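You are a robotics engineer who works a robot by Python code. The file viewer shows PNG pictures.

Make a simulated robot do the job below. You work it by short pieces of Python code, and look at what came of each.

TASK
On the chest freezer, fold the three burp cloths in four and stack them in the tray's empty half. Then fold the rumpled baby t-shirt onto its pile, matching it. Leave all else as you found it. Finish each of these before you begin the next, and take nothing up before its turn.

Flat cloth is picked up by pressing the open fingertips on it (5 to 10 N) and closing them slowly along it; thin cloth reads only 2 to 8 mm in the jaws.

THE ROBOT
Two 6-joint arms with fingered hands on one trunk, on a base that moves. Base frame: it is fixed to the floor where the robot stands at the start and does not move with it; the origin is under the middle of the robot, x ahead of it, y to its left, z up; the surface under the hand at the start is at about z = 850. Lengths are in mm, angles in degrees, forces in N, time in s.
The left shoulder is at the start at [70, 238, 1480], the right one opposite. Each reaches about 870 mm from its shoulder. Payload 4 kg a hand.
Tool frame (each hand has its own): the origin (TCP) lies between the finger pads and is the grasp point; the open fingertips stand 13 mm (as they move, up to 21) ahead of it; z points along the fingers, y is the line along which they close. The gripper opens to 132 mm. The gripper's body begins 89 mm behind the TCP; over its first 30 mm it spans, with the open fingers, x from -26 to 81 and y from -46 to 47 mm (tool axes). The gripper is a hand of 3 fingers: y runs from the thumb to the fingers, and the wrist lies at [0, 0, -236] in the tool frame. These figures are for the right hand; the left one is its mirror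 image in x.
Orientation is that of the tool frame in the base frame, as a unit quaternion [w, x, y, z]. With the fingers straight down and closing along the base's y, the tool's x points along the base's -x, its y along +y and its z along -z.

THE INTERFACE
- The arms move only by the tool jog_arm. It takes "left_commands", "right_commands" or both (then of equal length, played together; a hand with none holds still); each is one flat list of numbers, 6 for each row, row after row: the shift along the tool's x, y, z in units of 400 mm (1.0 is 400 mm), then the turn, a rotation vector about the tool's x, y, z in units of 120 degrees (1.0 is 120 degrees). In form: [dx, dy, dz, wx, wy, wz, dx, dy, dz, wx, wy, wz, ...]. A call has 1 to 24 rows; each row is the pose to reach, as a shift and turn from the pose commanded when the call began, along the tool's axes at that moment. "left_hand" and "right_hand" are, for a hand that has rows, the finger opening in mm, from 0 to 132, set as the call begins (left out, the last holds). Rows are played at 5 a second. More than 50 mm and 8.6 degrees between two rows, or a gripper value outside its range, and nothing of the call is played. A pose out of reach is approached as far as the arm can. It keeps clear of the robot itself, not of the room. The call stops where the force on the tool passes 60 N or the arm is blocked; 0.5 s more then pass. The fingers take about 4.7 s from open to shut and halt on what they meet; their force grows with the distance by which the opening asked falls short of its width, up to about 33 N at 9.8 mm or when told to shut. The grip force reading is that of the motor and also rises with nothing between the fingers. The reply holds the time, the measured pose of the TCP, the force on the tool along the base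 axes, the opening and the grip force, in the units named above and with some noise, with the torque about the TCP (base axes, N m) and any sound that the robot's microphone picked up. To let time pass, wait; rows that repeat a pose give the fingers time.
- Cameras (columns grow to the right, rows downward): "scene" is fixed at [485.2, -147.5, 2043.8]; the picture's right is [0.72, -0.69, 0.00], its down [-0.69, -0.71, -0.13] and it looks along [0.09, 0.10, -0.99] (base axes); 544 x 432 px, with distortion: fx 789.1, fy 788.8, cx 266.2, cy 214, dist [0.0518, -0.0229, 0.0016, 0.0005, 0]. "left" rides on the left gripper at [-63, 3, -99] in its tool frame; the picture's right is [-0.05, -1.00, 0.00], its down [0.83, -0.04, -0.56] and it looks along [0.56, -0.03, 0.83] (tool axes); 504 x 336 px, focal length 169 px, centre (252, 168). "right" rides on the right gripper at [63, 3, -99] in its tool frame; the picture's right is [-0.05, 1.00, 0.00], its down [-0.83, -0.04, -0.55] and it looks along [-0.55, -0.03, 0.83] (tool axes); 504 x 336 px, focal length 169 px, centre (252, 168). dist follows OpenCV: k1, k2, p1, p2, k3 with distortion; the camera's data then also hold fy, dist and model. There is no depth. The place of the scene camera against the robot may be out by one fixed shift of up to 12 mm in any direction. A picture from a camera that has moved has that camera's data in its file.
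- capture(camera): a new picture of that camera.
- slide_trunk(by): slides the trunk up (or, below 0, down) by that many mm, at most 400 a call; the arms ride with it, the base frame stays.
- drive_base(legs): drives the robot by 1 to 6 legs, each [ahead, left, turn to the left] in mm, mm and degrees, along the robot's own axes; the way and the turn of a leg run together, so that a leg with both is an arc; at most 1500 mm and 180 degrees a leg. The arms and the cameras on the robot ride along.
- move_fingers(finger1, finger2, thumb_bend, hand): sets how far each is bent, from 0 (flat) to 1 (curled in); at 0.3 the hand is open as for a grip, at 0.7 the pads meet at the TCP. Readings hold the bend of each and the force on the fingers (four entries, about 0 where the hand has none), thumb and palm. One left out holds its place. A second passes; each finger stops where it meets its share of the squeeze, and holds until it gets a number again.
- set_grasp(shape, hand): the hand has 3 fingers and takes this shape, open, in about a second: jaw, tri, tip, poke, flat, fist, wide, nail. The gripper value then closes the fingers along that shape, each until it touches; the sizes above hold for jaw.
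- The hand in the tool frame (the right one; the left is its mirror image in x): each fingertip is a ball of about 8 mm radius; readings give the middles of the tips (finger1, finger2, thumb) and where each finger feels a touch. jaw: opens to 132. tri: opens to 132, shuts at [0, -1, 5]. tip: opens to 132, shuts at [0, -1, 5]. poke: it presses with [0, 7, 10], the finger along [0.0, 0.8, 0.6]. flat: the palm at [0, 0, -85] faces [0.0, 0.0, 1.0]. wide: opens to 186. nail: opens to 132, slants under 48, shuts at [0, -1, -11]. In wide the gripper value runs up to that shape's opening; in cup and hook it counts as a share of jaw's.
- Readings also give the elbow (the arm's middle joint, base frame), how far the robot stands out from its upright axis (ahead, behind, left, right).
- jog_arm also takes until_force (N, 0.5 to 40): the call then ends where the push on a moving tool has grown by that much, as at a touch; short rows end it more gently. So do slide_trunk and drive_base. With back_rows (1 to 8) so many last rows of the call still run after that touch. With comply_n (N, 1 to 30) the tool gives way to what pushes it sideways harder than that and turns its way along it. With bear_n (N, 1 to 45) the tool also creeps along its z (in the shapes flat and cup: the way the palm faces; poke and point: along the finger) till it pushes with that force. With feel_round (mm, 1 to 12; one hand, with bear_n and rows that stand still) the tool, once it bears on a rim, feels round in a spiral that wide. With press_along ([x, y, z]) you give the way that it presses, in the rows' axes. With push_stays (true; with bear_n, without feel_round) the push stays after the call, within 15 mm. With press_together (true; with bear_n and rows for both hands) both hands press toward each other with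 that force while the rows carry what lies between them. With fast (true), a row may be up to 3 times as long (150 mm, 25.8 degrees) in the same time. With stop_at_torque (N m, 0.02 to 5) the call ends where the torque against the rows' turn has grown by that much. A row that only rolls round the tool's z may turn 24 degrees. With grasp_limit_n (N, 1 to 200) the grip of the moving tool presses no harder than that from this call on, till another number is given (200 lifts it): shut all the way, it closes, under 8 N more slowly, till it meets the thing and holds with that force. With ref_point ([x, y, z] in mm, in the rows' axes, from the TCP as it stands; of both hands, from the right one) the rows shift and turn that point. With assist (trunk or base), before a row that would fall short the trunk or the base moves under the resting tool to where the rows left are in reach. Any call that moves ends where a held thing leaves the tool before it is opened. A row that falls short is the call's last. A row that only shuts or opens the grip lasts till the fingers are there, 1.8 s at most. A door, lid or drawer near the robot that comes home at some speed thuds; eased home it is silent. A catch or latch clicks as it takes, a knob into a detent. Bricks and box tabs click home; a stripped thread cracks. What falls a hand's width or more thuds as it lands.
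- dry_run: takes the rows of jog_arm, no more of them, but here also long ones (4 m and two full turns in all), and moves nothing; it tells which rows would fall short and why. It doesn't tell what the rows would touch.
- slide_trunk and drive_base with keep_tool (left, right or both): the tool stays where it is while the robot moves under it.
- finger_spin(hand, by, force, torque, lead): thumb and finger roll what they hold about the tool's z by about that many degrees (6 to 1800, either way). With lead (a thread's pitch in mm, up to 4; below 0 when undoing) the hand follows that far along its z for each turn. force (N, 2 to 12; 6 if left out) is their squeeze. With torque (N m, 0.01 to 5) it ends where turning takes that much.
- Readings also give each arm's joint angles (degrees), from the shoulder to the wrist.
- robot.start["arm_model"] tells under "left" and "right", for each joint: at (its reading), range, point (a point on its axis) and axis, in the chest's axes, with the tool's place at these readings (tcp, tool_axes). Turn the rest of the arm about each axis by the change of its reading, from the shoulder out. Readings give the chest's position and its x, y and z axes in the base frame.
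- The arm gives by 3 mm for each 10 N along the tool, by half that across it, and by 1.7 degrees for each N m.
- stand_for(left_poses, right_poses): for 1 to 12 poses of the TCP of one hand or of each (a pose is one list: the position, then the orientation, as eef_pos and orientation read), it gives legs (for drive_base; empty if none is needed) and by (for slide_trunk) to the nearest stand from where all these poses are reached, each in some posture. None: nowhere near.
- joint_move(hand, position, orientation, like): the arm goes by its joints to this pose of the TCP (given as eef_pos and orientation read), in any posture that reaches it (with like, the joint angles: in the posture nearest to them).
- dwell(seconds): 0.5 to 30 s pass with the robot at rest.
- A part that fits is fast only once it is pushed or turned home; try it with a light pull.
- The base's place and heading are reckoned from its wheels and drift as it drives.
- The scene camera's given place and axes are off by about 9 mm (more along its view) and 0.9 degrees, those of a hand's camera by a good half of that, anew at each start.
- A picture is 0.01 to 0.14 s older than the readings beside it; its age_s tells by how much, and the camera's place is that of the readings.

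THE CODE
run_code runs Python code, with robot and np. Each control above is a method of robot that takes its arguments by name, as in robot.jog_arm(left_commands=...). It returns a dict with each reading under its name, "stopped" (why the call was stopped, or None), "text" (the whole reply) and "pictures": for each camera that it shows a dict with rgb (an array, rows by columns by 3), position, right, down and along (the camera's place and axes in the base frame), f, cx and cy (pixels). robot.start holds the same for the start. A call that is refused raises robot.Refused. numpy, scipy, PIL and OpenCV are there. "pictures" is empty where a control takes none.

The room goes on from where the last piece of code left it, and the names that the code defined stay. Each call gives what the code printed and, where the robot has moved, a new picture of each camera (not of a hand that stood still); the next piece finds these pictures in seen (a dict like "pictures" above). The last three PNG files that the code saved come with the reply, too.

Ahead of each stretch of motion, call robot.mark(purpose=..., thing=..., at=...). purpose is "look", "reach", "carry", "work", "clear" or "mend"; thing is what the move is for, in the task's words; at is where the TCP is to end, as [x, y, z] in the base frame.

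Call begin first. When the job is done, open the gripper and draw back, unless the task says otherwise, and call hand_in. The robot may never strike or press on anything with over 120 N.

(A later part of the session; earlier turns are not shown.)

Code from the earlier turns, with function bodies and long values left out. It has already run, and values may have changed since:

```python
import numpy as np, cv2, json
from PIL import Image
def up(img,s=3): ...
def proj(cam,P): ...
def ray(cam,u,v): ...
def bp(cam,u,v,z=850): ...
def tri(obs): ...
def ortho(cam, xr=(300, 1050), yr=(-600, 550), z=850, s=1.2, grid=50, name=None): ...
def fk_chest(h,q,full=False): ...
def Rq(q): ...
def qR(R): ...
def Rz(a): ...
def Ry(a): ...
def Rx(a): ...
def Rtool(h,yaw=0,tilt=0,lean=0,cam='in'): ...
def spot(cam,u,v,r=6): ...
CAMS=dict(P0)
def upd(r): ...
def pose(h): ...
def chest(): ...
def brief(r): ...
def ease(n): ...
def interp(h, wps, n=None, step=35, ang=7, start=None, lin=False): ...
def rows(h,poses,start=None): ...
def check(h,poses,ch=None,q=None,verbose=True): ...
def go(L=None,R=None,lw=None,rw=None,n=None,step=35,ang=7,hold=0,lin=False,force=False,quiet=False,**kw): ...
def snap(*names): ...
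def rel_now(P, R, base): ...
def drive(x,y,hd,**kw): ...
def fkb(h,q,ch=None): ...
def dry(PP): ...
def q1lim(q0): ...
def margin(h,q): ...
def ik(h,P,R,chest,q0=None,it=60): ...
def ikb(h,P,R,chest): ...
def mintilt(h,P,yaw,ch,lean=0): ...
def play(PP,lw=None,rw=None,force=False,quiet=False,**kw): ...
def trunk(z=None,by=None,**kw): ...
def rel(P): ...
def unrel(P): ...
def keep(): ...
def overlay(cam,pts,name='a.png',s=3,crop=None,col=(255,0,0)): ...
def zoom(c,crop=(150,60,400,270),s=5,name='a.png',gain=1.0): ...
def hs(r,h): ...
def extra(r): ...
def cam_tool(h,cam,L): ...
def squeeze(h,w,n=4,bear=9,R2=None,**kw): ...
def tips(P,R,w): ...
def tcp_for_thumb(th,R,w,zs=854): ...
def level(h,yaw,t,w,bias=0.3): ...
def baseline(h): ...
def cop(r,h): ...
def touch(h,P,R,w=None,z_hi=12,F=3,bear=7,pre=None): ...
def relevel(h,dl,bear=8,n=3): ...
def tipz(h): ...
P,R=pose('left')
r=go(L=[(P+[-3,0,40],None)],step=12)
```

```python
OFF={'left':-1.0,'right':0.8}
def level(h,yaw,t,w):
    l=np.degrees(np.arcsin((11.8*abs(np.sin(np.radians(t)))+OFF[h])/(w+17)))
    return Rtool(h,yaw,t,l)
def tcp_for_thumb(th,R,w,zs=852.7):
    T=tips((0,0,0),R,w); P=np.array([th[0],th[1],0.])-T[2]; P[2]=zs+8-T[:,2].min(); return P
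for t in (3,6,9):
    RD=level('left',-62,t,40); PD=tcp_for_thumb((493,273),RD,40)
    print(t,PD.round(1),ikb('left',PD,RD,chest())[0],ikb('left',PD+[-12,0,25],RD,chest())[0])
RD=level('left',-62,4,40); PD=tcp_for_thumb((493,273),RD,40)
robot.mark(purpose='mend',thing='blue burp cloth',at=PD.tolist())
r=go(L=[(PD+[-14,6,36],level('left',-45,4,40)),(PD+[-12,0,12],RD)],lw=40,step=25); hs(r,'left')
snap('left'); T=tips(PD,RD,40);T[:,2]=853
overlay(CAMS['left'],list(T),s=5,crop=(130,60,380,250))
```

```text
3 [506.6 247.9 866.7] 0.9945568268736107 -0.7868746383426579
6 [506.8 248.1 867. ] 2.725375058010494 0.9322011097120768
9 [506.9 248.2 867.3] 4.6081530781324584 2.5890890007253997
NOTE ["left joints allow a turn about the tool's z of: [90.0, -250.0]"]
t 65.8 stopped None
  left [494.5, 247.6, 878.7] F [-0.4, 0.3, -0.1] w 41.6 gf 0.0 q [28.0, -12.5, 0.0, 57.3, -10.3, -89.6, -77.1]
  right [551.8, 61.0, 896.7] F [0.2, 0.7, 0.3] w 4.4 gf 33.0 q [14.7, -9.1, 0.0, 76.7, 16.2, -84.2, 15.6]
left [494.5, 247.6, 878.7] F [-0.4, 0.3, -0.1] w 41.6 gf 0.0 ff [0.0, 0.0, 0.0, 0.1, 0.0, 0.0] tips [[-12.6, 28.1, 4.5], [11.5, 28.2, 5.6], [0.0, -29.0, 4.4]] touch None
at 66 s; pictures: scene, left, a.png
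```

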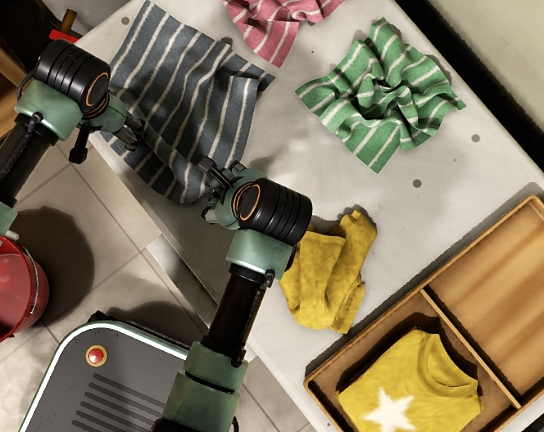

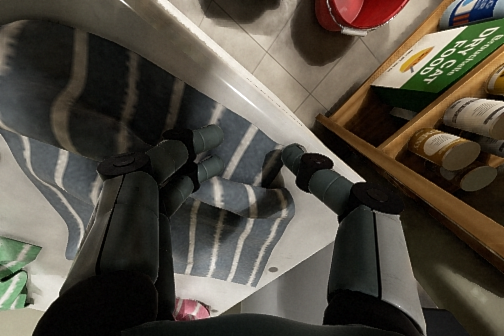

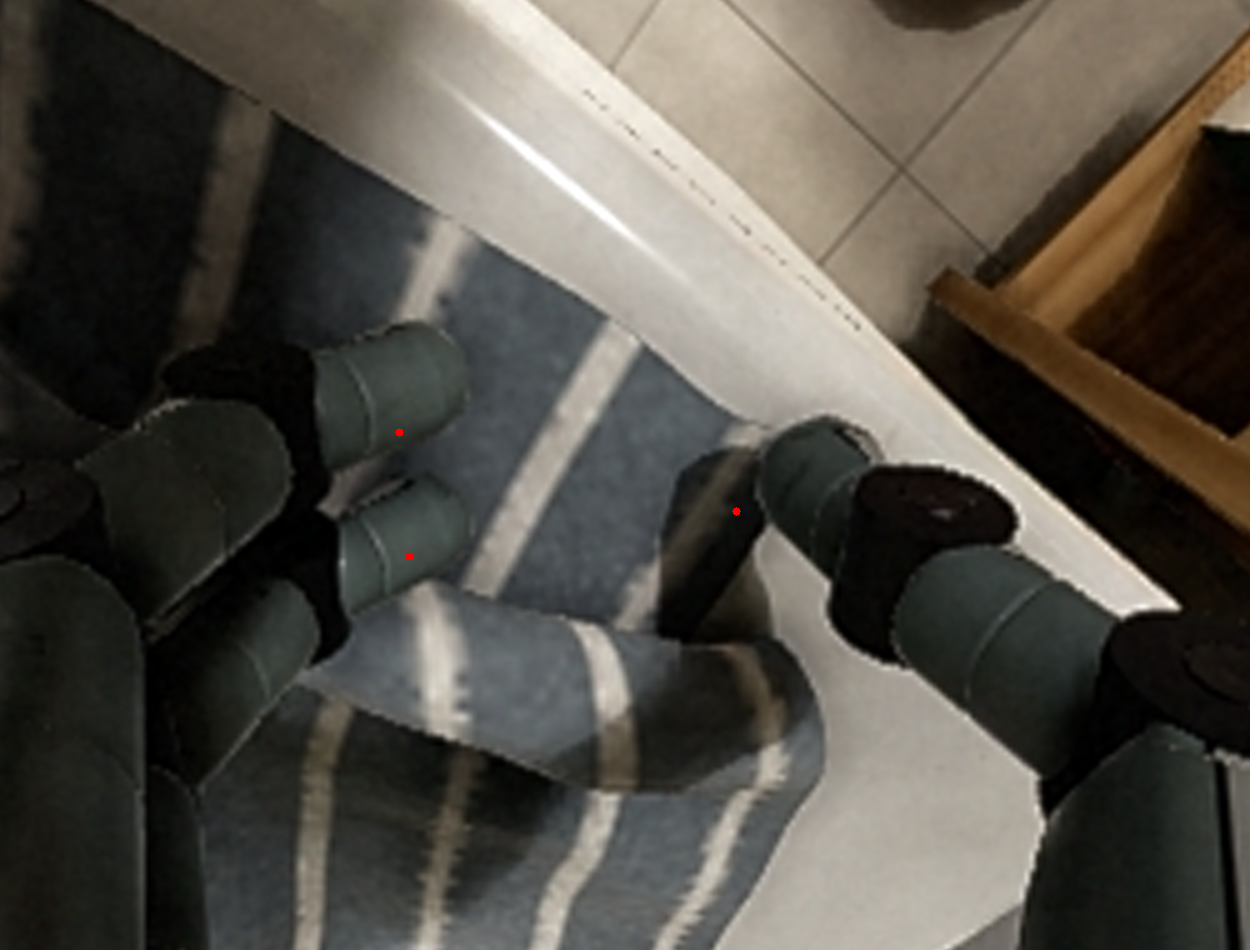

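```python
def balance(h,y,w,tol=10,maxn=3,bear=8):
    for i in range(maxn):
        if abs(y)<tol or np.isnan(y): break
        y=relevel(h,np.clip(y/(w/2+8.5),-1,1)*np.degrees(1.3/(w+17)),bear=bear)
    return y
baseline('left')
robot.mark(purpose='reach',thing='blue burp cloth',at=PD.tolist())
r=touch('left',PD,RD,z_hi=6); y=cop(r,'left'); tipz('left')
robot.mark(purpose='work',thing='blue burp cloth',at=PD.tolist())
y=balance('left',y,40,tol=14); tipz('left')
if abs(y)<16:
    r=squeeze('left',16,5,bear=8); cop(r,'left')
snap('left'); zoom('left',gain=1.6,crop=(160,80,360,240),s=6);
```

```text
left [508.1, 247.9, 865.6] F [-0.4, -0.9, 6.8] w 41.2 gf 0.0 ff [0.0, 0.2, 0.0, 0.0, 0.0, 0.0] tips [[-12.6, 28.1, 4.5], [11.5, 28.2, 5.6], [0.0, -29.0, 4.4]] touch None
  cop y 25.2 Ttool [-0.19  0.06  0.04] Ftool [-1.   1.1 -6.8]
  cop y 25.2 Ttool [-0.19  0.06  0.04] Ftool [-1.   1.1 -6.8]
  tips [[510.0, 217.1, 861.9], [531.2, 228.3, 859.3], [494.2, 273.3, 861.2]] lean -0.0 tilt -3.8
left [508.5, 247.7, 864.9] F [-1.5, -0.2, 9.1] w 41.0 gf 0.0 ff [0.1, 0.2, 0.1, 0.0, 0.5, 0.2] tips [[-12.6, 28.1, 4.5], [12.2, 26.8, 5.1], [0.0, -29.0, 4.4]] touch [None, [15.8, 27.5, 13.4], [4.8, -32.9, 14.6]]
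  cop y 22.5 Ttool [-0.21  0.12  0.04] Ftool [-1.8  0.1 -9.1]
left [507.9, 248.8, 865.3] F [-0.9, 0.4, 9.0] w 39.3 gf 0.1 ff [0.1, 0.0, 0.1, 0.0, 5.4, 0.0] tips [[-12.6, 28.1, 4.5], [12.5, 28.1, 6.7], [0.1, -28.5, 4.4]] touch [None, None, [5.1, -30.4, 14.2]]
  cop y -15.4 Ttool [ 0.14  0.08 -0.02] Ftool [-1.  -0.1 -9.1]
left [508.4, 247.9, 865.0] F [-1.1, 0.2, 8.7] w 40.5 gf 0.1 ff [0.1, 0.0, 0.0, 0.1, 3.7, 0.0] tips [[-12.6, 28.1, 4.5], [11.3, 27.4, 4.6], [0.4, -29.2, 4.1]] touch [None, None, [5.2, -31.8, 14.6]]
  cop y 0.9 Ttool [-0.01  0.08 -0.01] Ftool [-1.2 -0.  -8.8]
  tips [[510.3, 217.0, 862.0], [531.0, 228.8, 860.3], [494.8, 273.6, 860.2]] lean 1.3 tilt -3.8
left [508.8, 248.1, 863.7] F [-0.1, -1.4, 9.7] w 10.1 gf 1.1 ff [0.0, 0.0, 0.1, 0.0, 0.0, 0.1] tips [[-12.1, 10.3, 4.3], [12.6, 10.4, 3.9], [-0.2, -9.4, 2.6]] touch None
[] 73.4
  cop y -4.1 Ttool [0.01 0.04 0.02] Ftool [-1.2  1.9 -9.7]
at 73 s; pictures: scene, left, a.png
```

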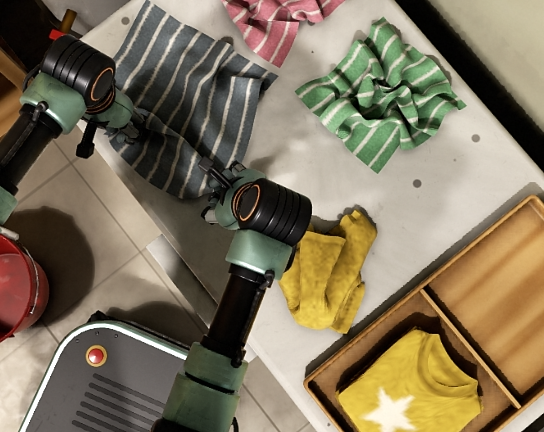

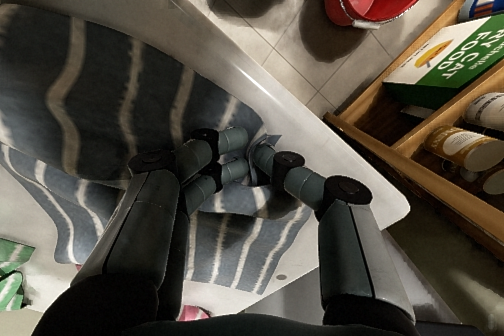

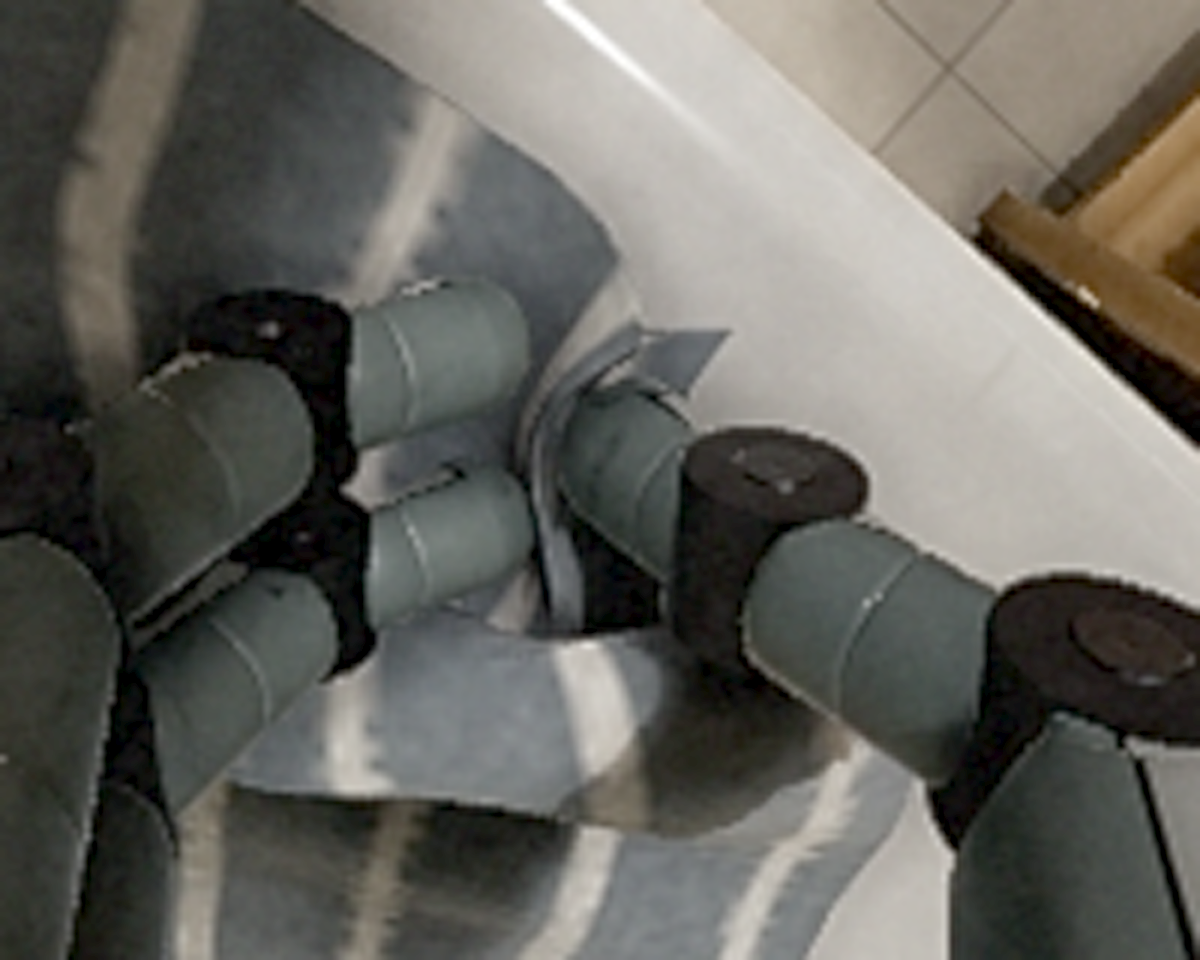

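```python
r=squeeze('left',0,4,bear=5)
P,R=pose('left')
r=go(L=[(P+[-3,4,30],None)],step=12); hs(r,'left'); hs(r,'right')
snap('left'); zoom('left',gain=1.6,crop=(160,80,360,240),s=6);
```

```text
left [508.5, 247.4, 863.1] F [0.5, -3.0, 4.0] w 6.8 gf 33.2 ff [0.1, 0.0, 0.0, 0.0, 0.0, 0.1] tips [[-12.5, 6.9, 3.2], [12.1, 7.5, 3.0], [0.3, -3.5, -0.2]] touch None
[] 74.6
NOTE ["left joints allow a turn about the tool's z of: [90.0, -250.0]"]
t 75.6 stopped None
  left [503.7, 252.0, 890.7] F [-0.2, -2.5, -0.1] w 6.7 gf 32.6 q [29.8, -11.7, 0.0, 56.8, -8.1, -90.7, -77.6]
  right [551.5, 61.5, 896.6] F [-0.3, 3.4, 0.0] w 4.2 gf 32.7 q [14.7, -9.2, 0.0, 76.6, 16.2, -84.1, 15.6]
left [503.7, 252.0, 890.7] F [-0.2, -2.5, -0.1] w 6.7 gf 32.6 ff [0.1, 0.0, 0.0, 0.0, 0.0, 0.1] tips [[-12.5, 6.9, 3.2], [12.0, 6.8, 3.4], [0.3, -3.5, -0.2]] touch None
right [551.5, 61.5, 896.6] F [-0.3, 3.4, 0.0] w 4.2 gf 32.7 ff [0.0, 0.0, 0.1, 0.0, 0.0, 0.0] tips [[12.6, 2.7, 4.2], [-11.8, 4.1, 1.8], [0.2, -1.8, -1.2]] touch None
at 76 s; pictures: scene, left, a.png
```

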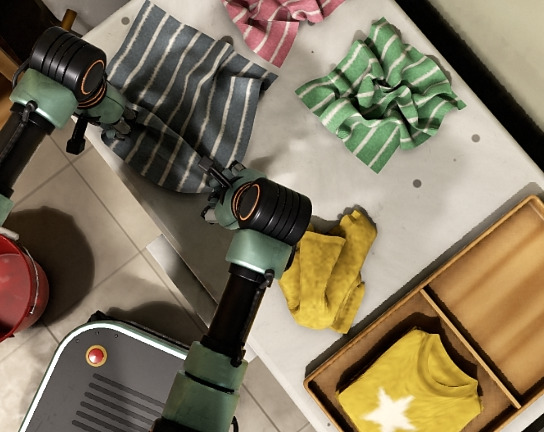

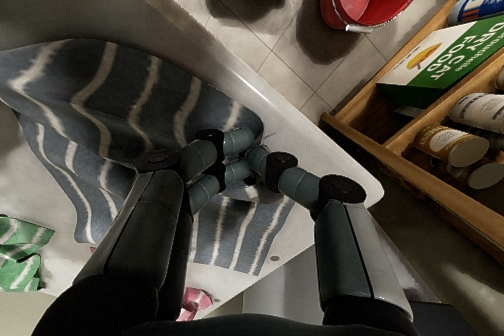

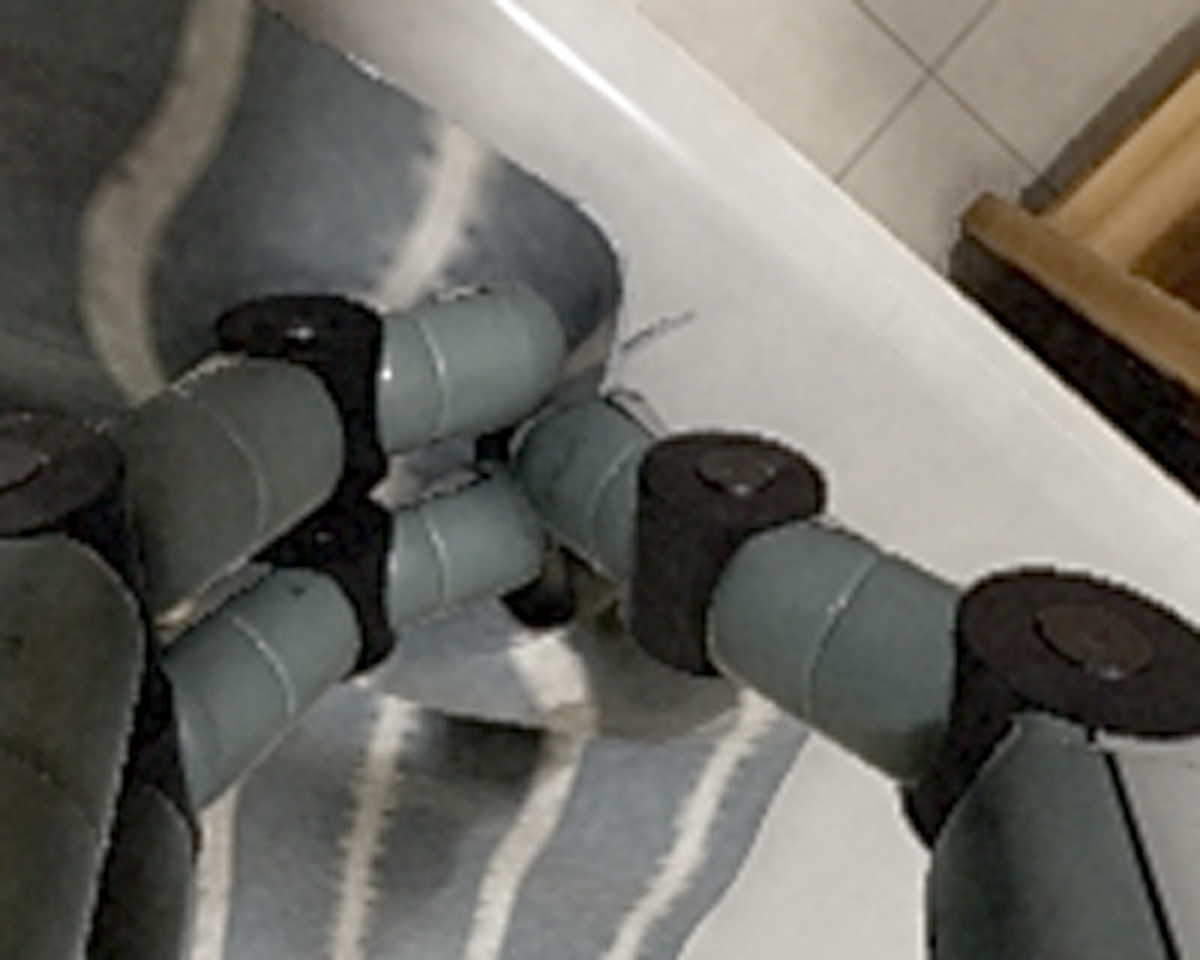

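```python
class WF:
    def __init__(s,O,phi): s.O=np.array([O[0],O[1],0.]); s.phi=phi; s.R=Rz(phi)
    def p(s,u,v,z): return s.O+s.R@np.array([u,v,z],float)
    def inv(s,P): P=np.array(list(P)+[0]*(3-len(P)),float); return s.R.T@(P-s.O)
def Rw(h,phi,tilt,lean,twist=0):
    return Rtool(h,phi,tilt,lean)@Rz(-twist)   # twist>0: turn ccw seen from above, about the tool axis
def search(h,P,phi,twist,ch,tilts=range(0,50,5),leans=range(-10,45,5),mm=2.0,pref=(10,10)):
    c=[(abs(t-pref[0])**2+abs(l-pref[1])**2,t,l) for t in tilts for l in leans]; c.sort()
    for _,t,l in c:
        s=ikb(h,P,Rw(h,phi,t,l,twist),ch)[0]
        if s>mm: return t,l,round(s,1)
W=WF((545,150),12)
for cz in (1490,1460):
  ch=chest()[:2]+(cz,chest()[3])
  for u,z in [(-5,1115),(70,1040),(150,965),(80,925),(15,875)]:
    print(cz,u,z,search('right',W.p(u,-123,z),12,0,ch),search('left',W.p(u,67,z),12,-35,ch))
```

```text
1490 -5 1115 (25, 5, 2.3) (25, 10, 3.9)
1490 70 1040 (10, 5, 2.4) (10, 5, 3.1)
1490 150 965 (10, 10, 12.3) (10, 30, 5.9)
1490 80 925 (10, 10, 3.9) (10, 15, 4.8)
1490 15 875 (15, 5, 2.6) (10, 10, 2.4)
1460 -5 1115 (30, 10, 4.7) (25, 10, 3.4)
1460 70 1040 (10, 5, 2.1) (10, 5, 2.6)
1460 150 965 (10, 10, 10.2) (10, 25, 5.9)
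1460 80 925 (10, 10, 2.9) (10, 10, 5.4)
1460 15 875 (20, 10, 2.8) (10, 5, 2.5)
at 76 s; pictures: none, as the robot has not moved
```

```python
robot.mark(purpose='work',thing='blue burp cloth',at=W.p(-5,-27,1110).tolist())
trunk(1485)
L1=W.p(-5,66,1122); R1=W.p(-5,-122,1097)
r=go(L=[(W.p(-12,80,1030),Rw('left',12,18,5,-70)),(L1,Rw('left',12,27,8,-65))],R=[(W.p(-10,-108,1020),Rw('right',12,26,2,0)),(R1,Rw('right',12,27,4,0))],step=22,hold=3)
hs(r,'left');hs(r,'right')
snap('scene','left','right')
Image.fromarray(np.vstack([up(CAMS['left']['rgb'],2),up(CAMS['right']['rgb'],2)])).save('a.png')
Image.fromarray(up(CAMS['scene']['rgb'][0:300,40:400],3)).save('b.png')
```

```text
chest [44.1, -67.9, 1485.0] None
NOTE ["left joints allow a turn about the tool's z of: [100.0, -230.0]", "right joints allow a turn about the tool's z of: [150.0, -190.0]"]
t 79.9 stopped None
  left [525.1, 213.5, 1122.0] F [-0.3, -0.1, -0.4] w 6.3 gf 33.0 q [28.1, -7.2, 0.0, 88.2, 22.9, -110.5, -64.3]
  right [565.2, 28.5, 1098.0] F [0.1, 0.9, 0.2] w 4.0 gf 33.4 q [17.4, -5.8, 0.0, 100.2, 21.1, -107.0, 18.3]
left [525.1, 213.5, 1122.0] F [-0.3, -0.1, -0.4] w 6.3 gf 33.0 ff [0.1, 0.0, 0.0, 0.0, 0.0, 0.1] tips [[-12.5, 6.9, 3.2], [12.0, 6.8, 3.4], [0.3, -3.5, -0.2]] touch None
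right [565.2, 28.5, 1098.0] F [0.1, 0.9, 0.2] w 4.0 gf 33.4 ff [0.0, 0.0, 0.0, 0.0, 0.1, 0.0] tips [[12.1, 2.7, 3.0], [-11.8, 4.1, 1.8], [0.2, -1.8, -1.2]] touch None
at 80 s; pictures: scene, right, left, a.png, b.png
```

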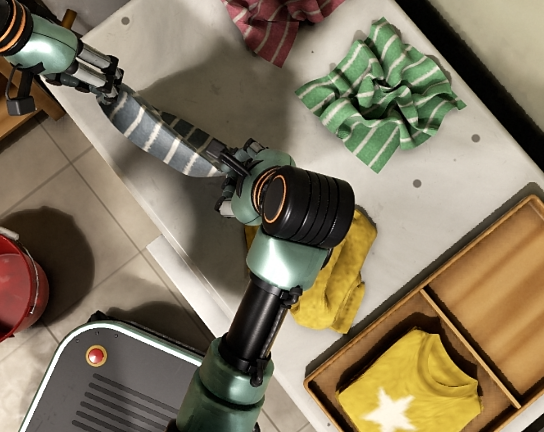

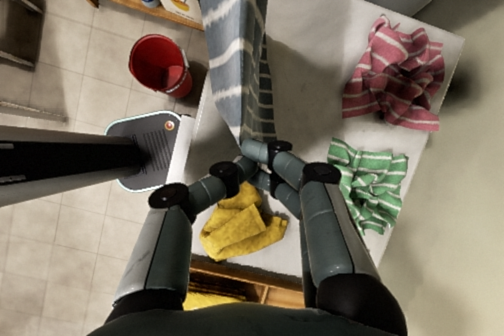

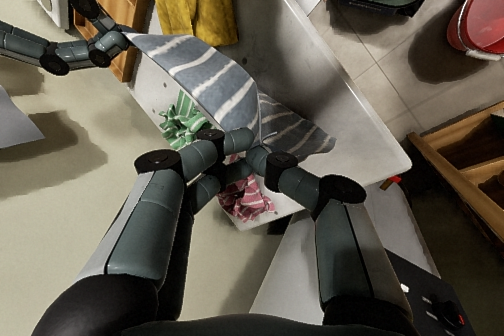

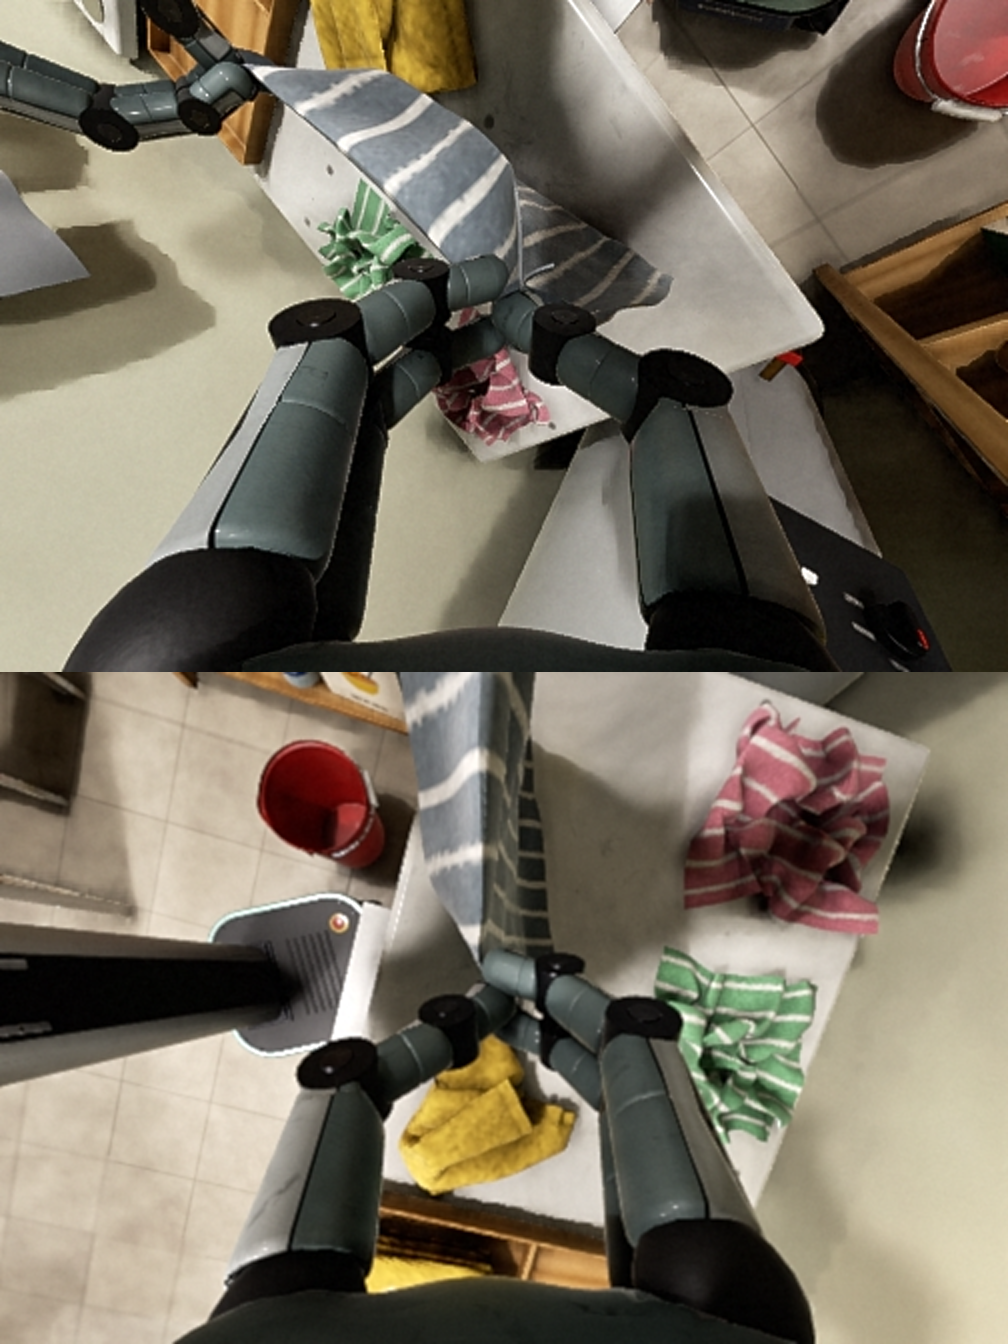

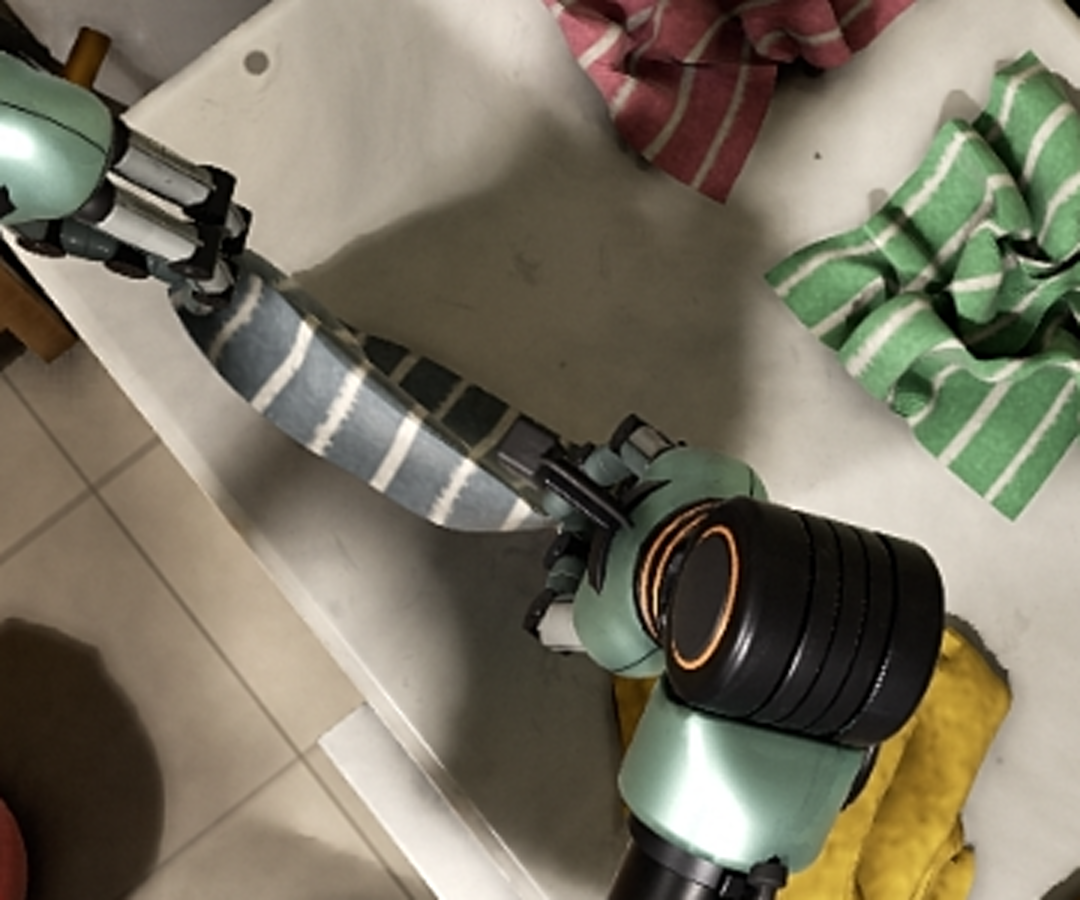

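```python
keep()
for z in (851,870):
    print(z,[W.inv(bp(CAMS['right'],u,v,z)).round() for u,v in [(265,40),(272,100),(276,137)]],[W.inv(bp(CAMS['left'],u,v,z)).round() for u,v in [(335,140),(300,115),(262,92)]],
      [W.inv(bp(CAMS['scene'],u,v,z)+[-13,21,0]).round() for u,v in [(124,84),(180,119),(228,147)]])
a=zoom('left',crop=(230,60,380,190),s=6,gain=1.6,name=None); b=zoom('right',crop=(190,20,340,150),s=6,gain=1.6,name=None)
Image.fromarray(np.hstack([a,b])).save('a.png')
```

```text
851 [array([ 43., 102., 851.]), array([ 53., -14., 851.]), array([ 59., -90., 851.])] [array([ 21., 134., 851.]), array([ 19.,  47., 851.]), array([ 23., -49., 851.])] [array([ 50., 132., 851.]), array([ 53.,  28., 851.]), array([ 58., -59., 851.])]
870 [array([ 40.,  91., 870.]), array([ 49., -19., 870.]), array([ 55., -91., 870.])] [array([ 16., 131., 870.]), array([ 14.,  49., 870.]), array([ 18., -42., 870.])] [array([ 47., 126., 870.]), array([ 50.,  23., 870.]), array([ 55., -62., 870.])]
at 80 s; pictures: a.png
```

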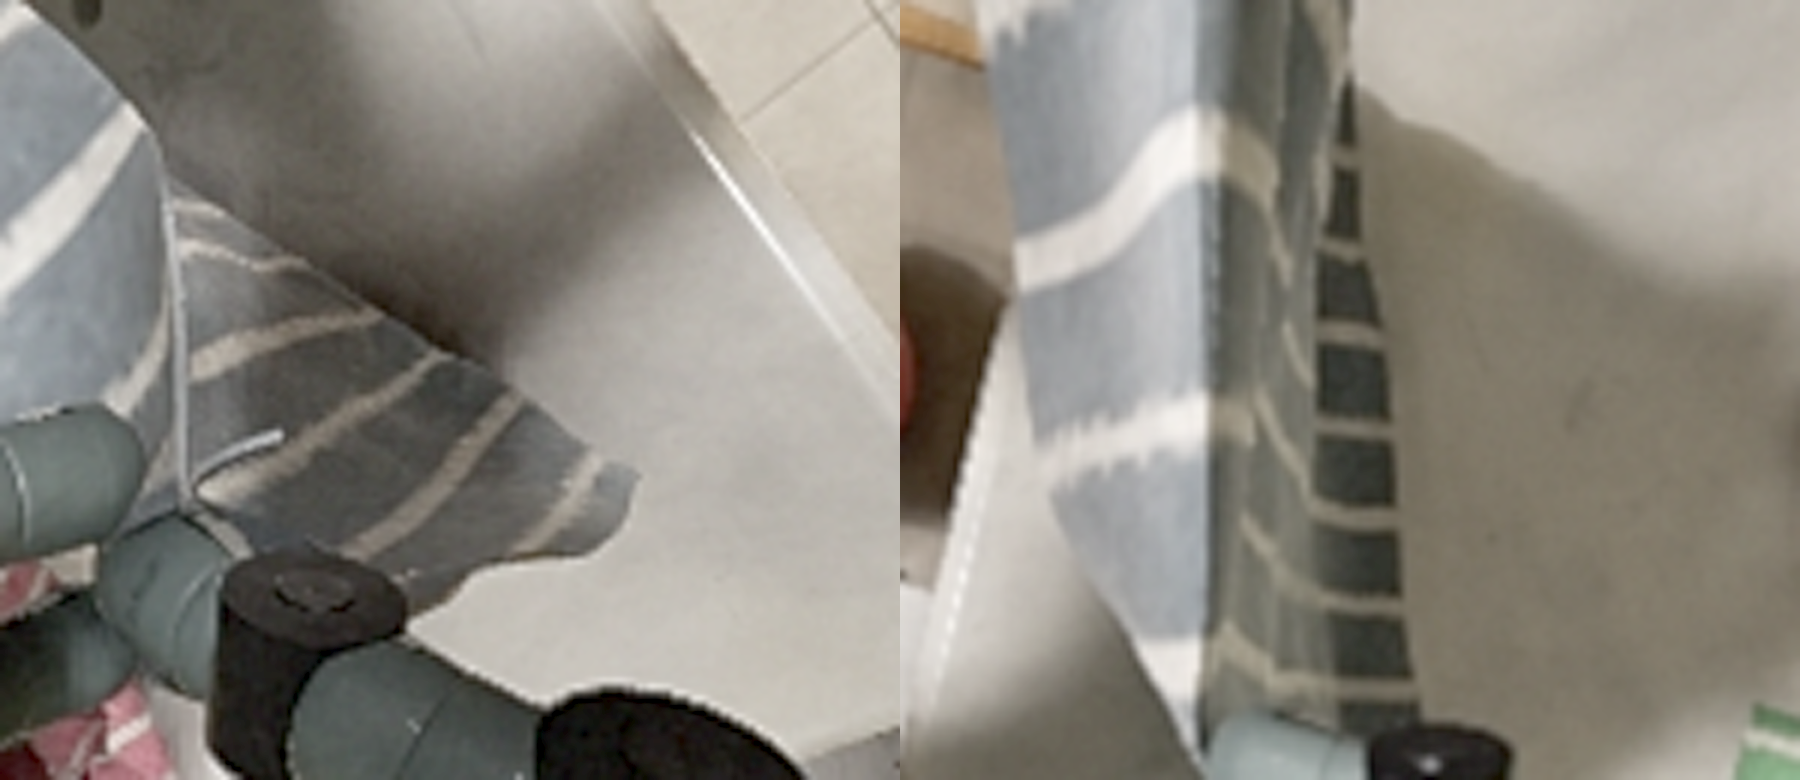

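```python
W=WF((528,157),9)
ch=chest()[:2]+(1493,chest()[3])
for u,z in [(-15,1165),(0,1165),(80,1080),(180,985),(100,935),(30,875)]:
    print(u,z,search('right',W.p(u,-122,z-12),9,0,ch),search('left',W.p(u,66,z+12),9,-65,ch,tilts=range(0,60,5)))
```

```text
-15 1165 (35, 10, 2.6) (25, 20, 3.7)
0 1165 (35, 10, 4.0) (25, 20, 4.9)
80 1080 (10, 0, 2.1) (10, 5, 3.1)
180 985 (10, 15, 9.1) (10, 30, 7.9)
100 935 (10, 10, 3.0) (10, 15, 5.6)
30 875 (10, 0, 2.3) (10, 10, 3.3)
at 80 s; pictures: none, as the robot has not moved
```

```python
robot.mark(purpose='work',thing='blue burp cloth',at=W.p(-10,-27,1170).tolist())
r=go(L=[(W.p(-8,66,1186),Rw('left',9,27,22,-65))],R=[(W.p(-8,-122,1163),Rw('right',9,38,12,0))],step=18,hold=5)
hs(r,'left');hs(r,'right')
snap('scene','left','right')
Image.fromarray(np.vstack([up(CAMS['left']['rgb'],2),up(CAMS['right']['rgb'],2)])).save('a.png')
Image.fromarray(up(CAMS['scene']['rgb'][0:300,40:400],3)).save('b.png')
```

```text
NOTE ["left joints allow a turn about the tool's z of: [100.0, -240.0]", "right joints allow a turn about the tool's z of: [150.0, -190.0]"]
t 82.3 stopped None
  left [509.8, 220.5, 1186.2] F [-0.5, -0.1, -0.4] w 6.3 gf 33.5 q [23.6, -4.8, 0.0, 106.1, 28.3, -111.3, -67.2]
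  right [539.0, 36.1, 1162.9] F [0.0, 1.0, 0.1] w 3.4 gf 33.6 q [11.0, -4.5, 0.0, 116.6, 31.0, -104.5, 23.1]
left [509.8, 220.5, 1186.2] F [-0.5, -0.1, -0.4] w 6.3 gf 33.5 ff [0.1, 0.1, 0.1, 0.0, 0.0, 0.1] tips [[-12.5, 6.9, 3.2], [12.0, 6.8, 3.4], [0.3, -3.5, -0.2]] touch None
right [539.0, 36.1, 1162.9] F [0.0, 1.0, 0.1] w 3.4 gf 33.6 ff [0.0, 0.0, 0.0, 0.0, 0.0, 0.0] tips [[12.1, 1.7, 3.1], [-11.8, 4.1, 1.8], [0.2, -1.8, -1.2]] touch None
at 83 s; pictures: scene, right, left, a.png, b.png
```

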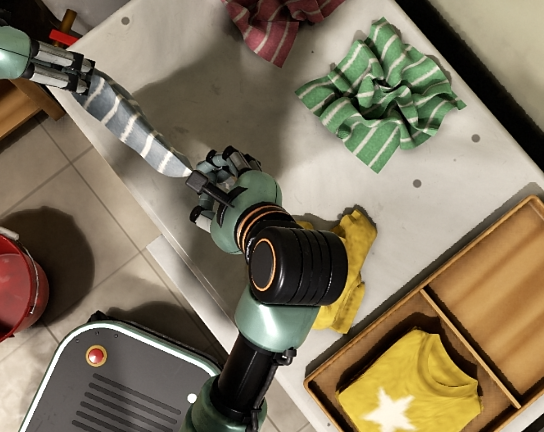

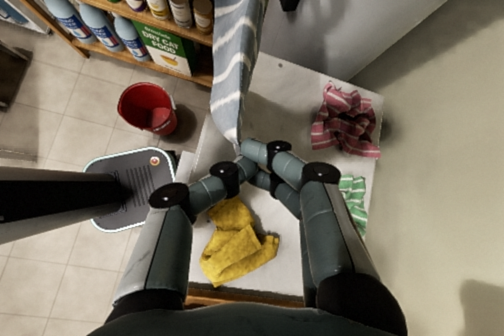

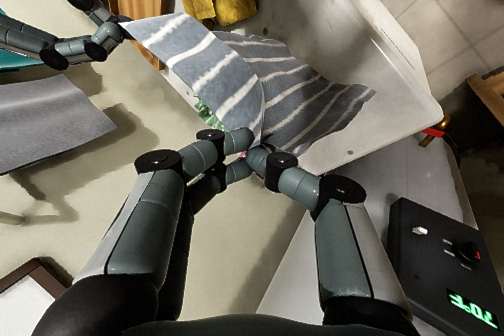

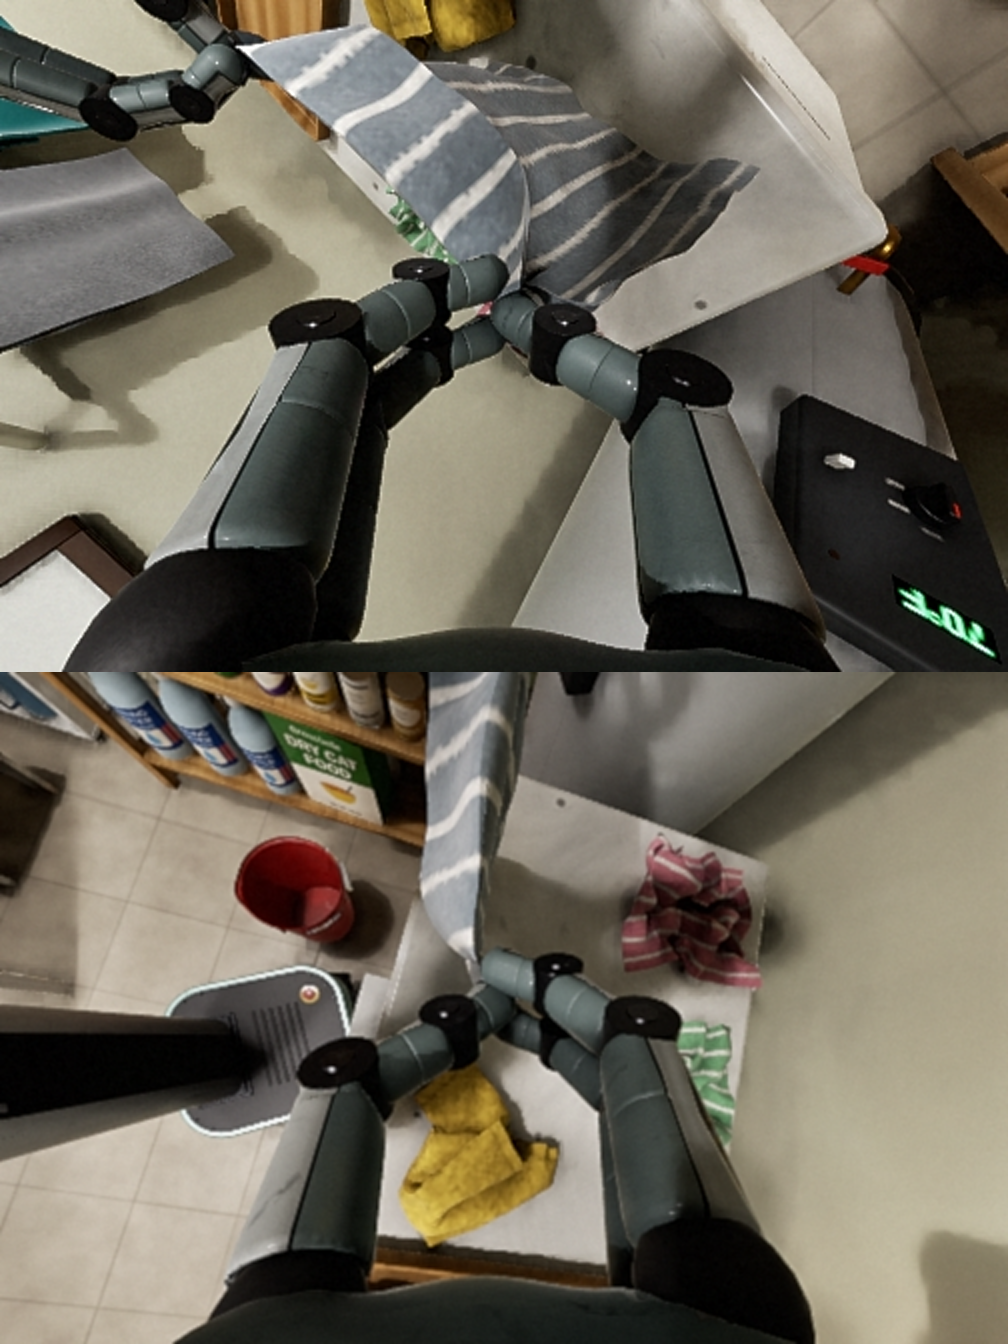

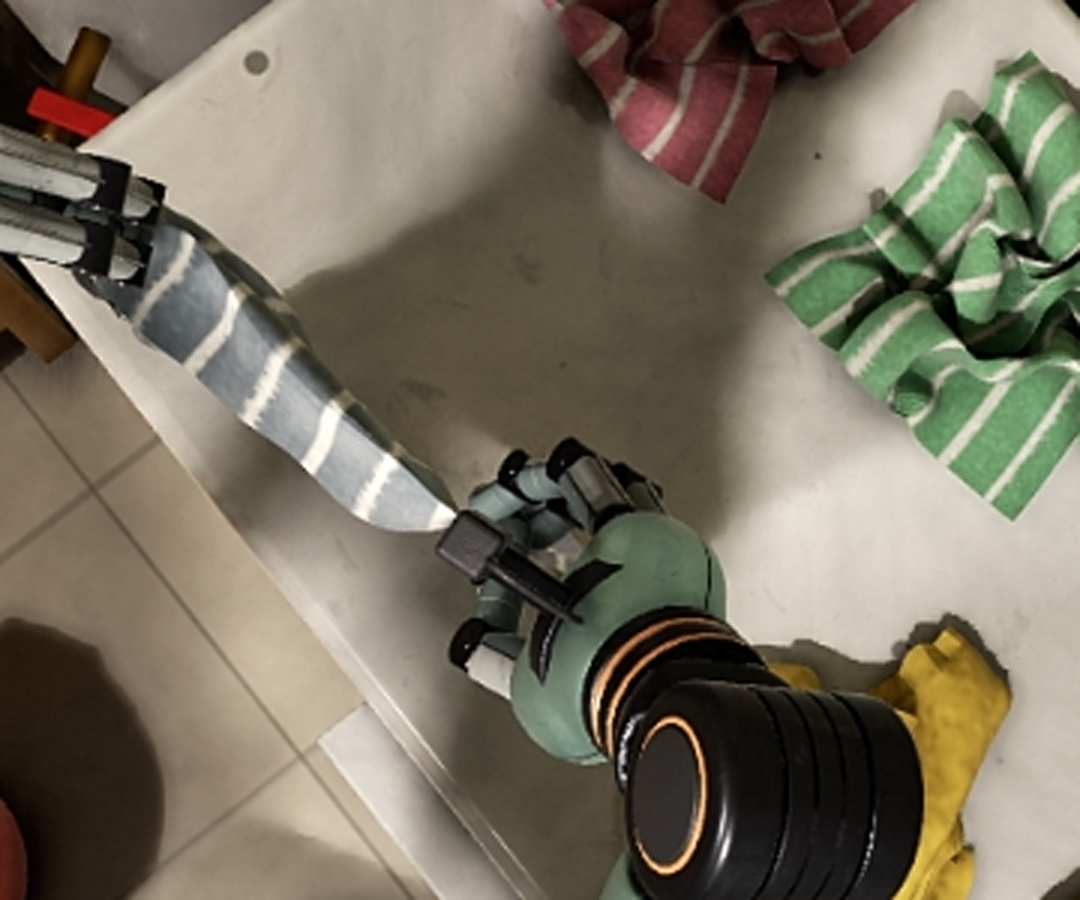

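```python
robot.mark(purpose='work',thing='blue burp cloth',at=W.p(172,-27,990).tolist())
def pair(u,z,tl,ll,tr,lr,du=0,dz=22,vl=66,vr=-122):
    return (W.p(u,vl,z+dz/2),Rw('left',W.phi,tl,ll,-65)),(W.p(u+du,vr,z-dz/2),Rw('right',W.phi,tr,lr,0))
wp=[pair(2,1143,24,17,32,9),pair(80,1072,11,10,12,3),pair(172,990,10,29,10,14)]
r=go(L=[w[0] for w in wp],R=[w[1] for w in wp],step=18,hold=2)
hs(r,'left');hs(r,'right')
snap('scene','left','right')
def scn(xr=(440,800),yr=(-60,400),s=2.5,name='a.png',z=853,grid=20):
    c=dict(CAMS['scene']); c['position']=c['position']+SOFF
    return ortho(c,xr=xr,yr=yr,s=s,grid=grid,name=name,z=z)
SOFF=np.array([-14,21,0.])
scn()
Image.fromarray(np.vstack([up(CAMS['left']['rgb'],2),up(CAMS['right']['rgb'],2)])).save('b.png')
```

```text
left n 19 worst margin (1.8, 7, array([ 36., -12.,   0.,  72.,   4., -99., -72.]))
right n 19 worst margin (-0.4, 5, array([  20.,  -10.,    0.,   96.,   11., -105.,   18.]))
Traceback (most recent call last):
  File "code53", line 6, in <module>
    r=go(L=[w[0] for w in wp],R=[w[1] for w in wp],step=18,hold=2)
  File "code7", line 52, in go
    return play(PP,lw,rw,force,quiet,**kw)
  File "code13", line 9, in play
    raise Exception(d['text'])
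Exception: right hand would fall short: row 5, 6, 7, 8, 9, 10, 11 (row 5: the arm would meet the robot's body; short by 3.0 mm and 1.0 degrees; another posture of the arm reaches the last pose; with assist the robot looks for a place from which the rows are in reach)
left fingertips at the last pose, as now bent (base frame): [[683.0, 237.0, 996.0], [701.0, 250.0, 1005.0], [686.0, 253.0, 1000.0]]
right fingertips at the last pose, as now bent (base frame): [[717.0, 75.0, 979.0], [724.0, 52.0, 976.0], [715.0, 62.0, 980.0]]
at 83 s; pictures: scene
```

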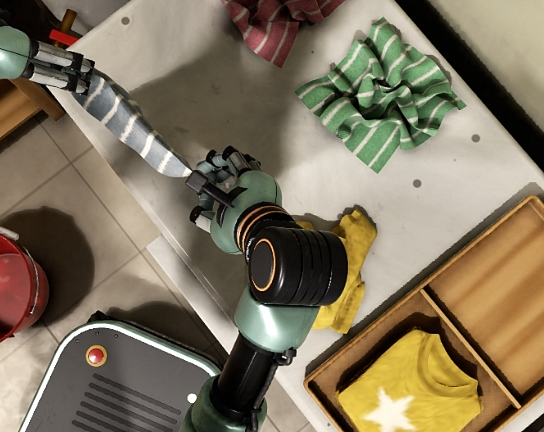

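```python
wp=[pair(2,1143,25,18,35,9),pair(80,1072,15,12,22,5),pair(172,990,10,29,12,14)]
r=go(L=[w[0] for w in wp],R=[w[1] for w in wp],step=18,hold=2)
hs(r,'left');hs(r,'right')
snap('scene','left','right')
def scn(xr=(440,800),yr=(-60,400),s=2.5,name='a.png',z=853,grid=20):
    c=dict(CAMS['scene']); c['position']=c['position']+SOFF
    return ortho(c,xr=xr,yr=yr,s=s,grid=grid,name=name,z=z)
SOFF=np.array([-14,21,0.])
scn()
Image.fromarray(np.vstack([up(CAMS['left']['rgb'],2),up(CAMS['right']['rgb'],2)])).save('b.png')
```

```text
NOTE ["left joints allow a turn about the tool's z of: [100.0, -240.0]", "right joints allow a turn about the tool's z of: [150.0, -190.0]", 'stopped in row 9 (right hand): the held thing left the tool; the commanded pose is now the measured one']
t 86.2 stopped stopped in row 9 (right hand): the held thing left the tool; the commanded pose is now the measured one
  left [588.7, 234.0, 1089.4] F [-0.6, 0.2, -0.2] w 6.3 gf 32.4 q [35.2, -11.1, 0.0, 72.3, 8.6, -97.6, -72.3]
  right [618.8, 47.8, 1067.1] F [0.4, 0.8, 0.5] w 0.0 gf 30.7 q [24.3, -6.8, 0.0, 85.4, 14.9, -98.1, 17.6]
left [588.7, 234.0, 1089.4] F [-0.6, 0.2, -0.2] w 6.3 gf 32.4 ff [0.1, 0.0, 0.1, 0.0, 0.0, 0.1] tips [[-12.5, 6.9, 3.2], [12.0, 6.8, 3.4], [0.3, -3.5, -0.2]] touch None
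right [618.8, 47.8, 1067.1] F [0.4, 0.8, 0.5] w 0.0 gf 30.7 ff [0.0, 0.0, 0.0, 0.1, 0.0, 0.0] tips [[12.7, -1.7, 2.6], [-11.4, -1.6, 1.7], [0.0, 6.1, -0.6]] touch None
at 87 s; pictures: scene, right, left, a.png, b.png
```

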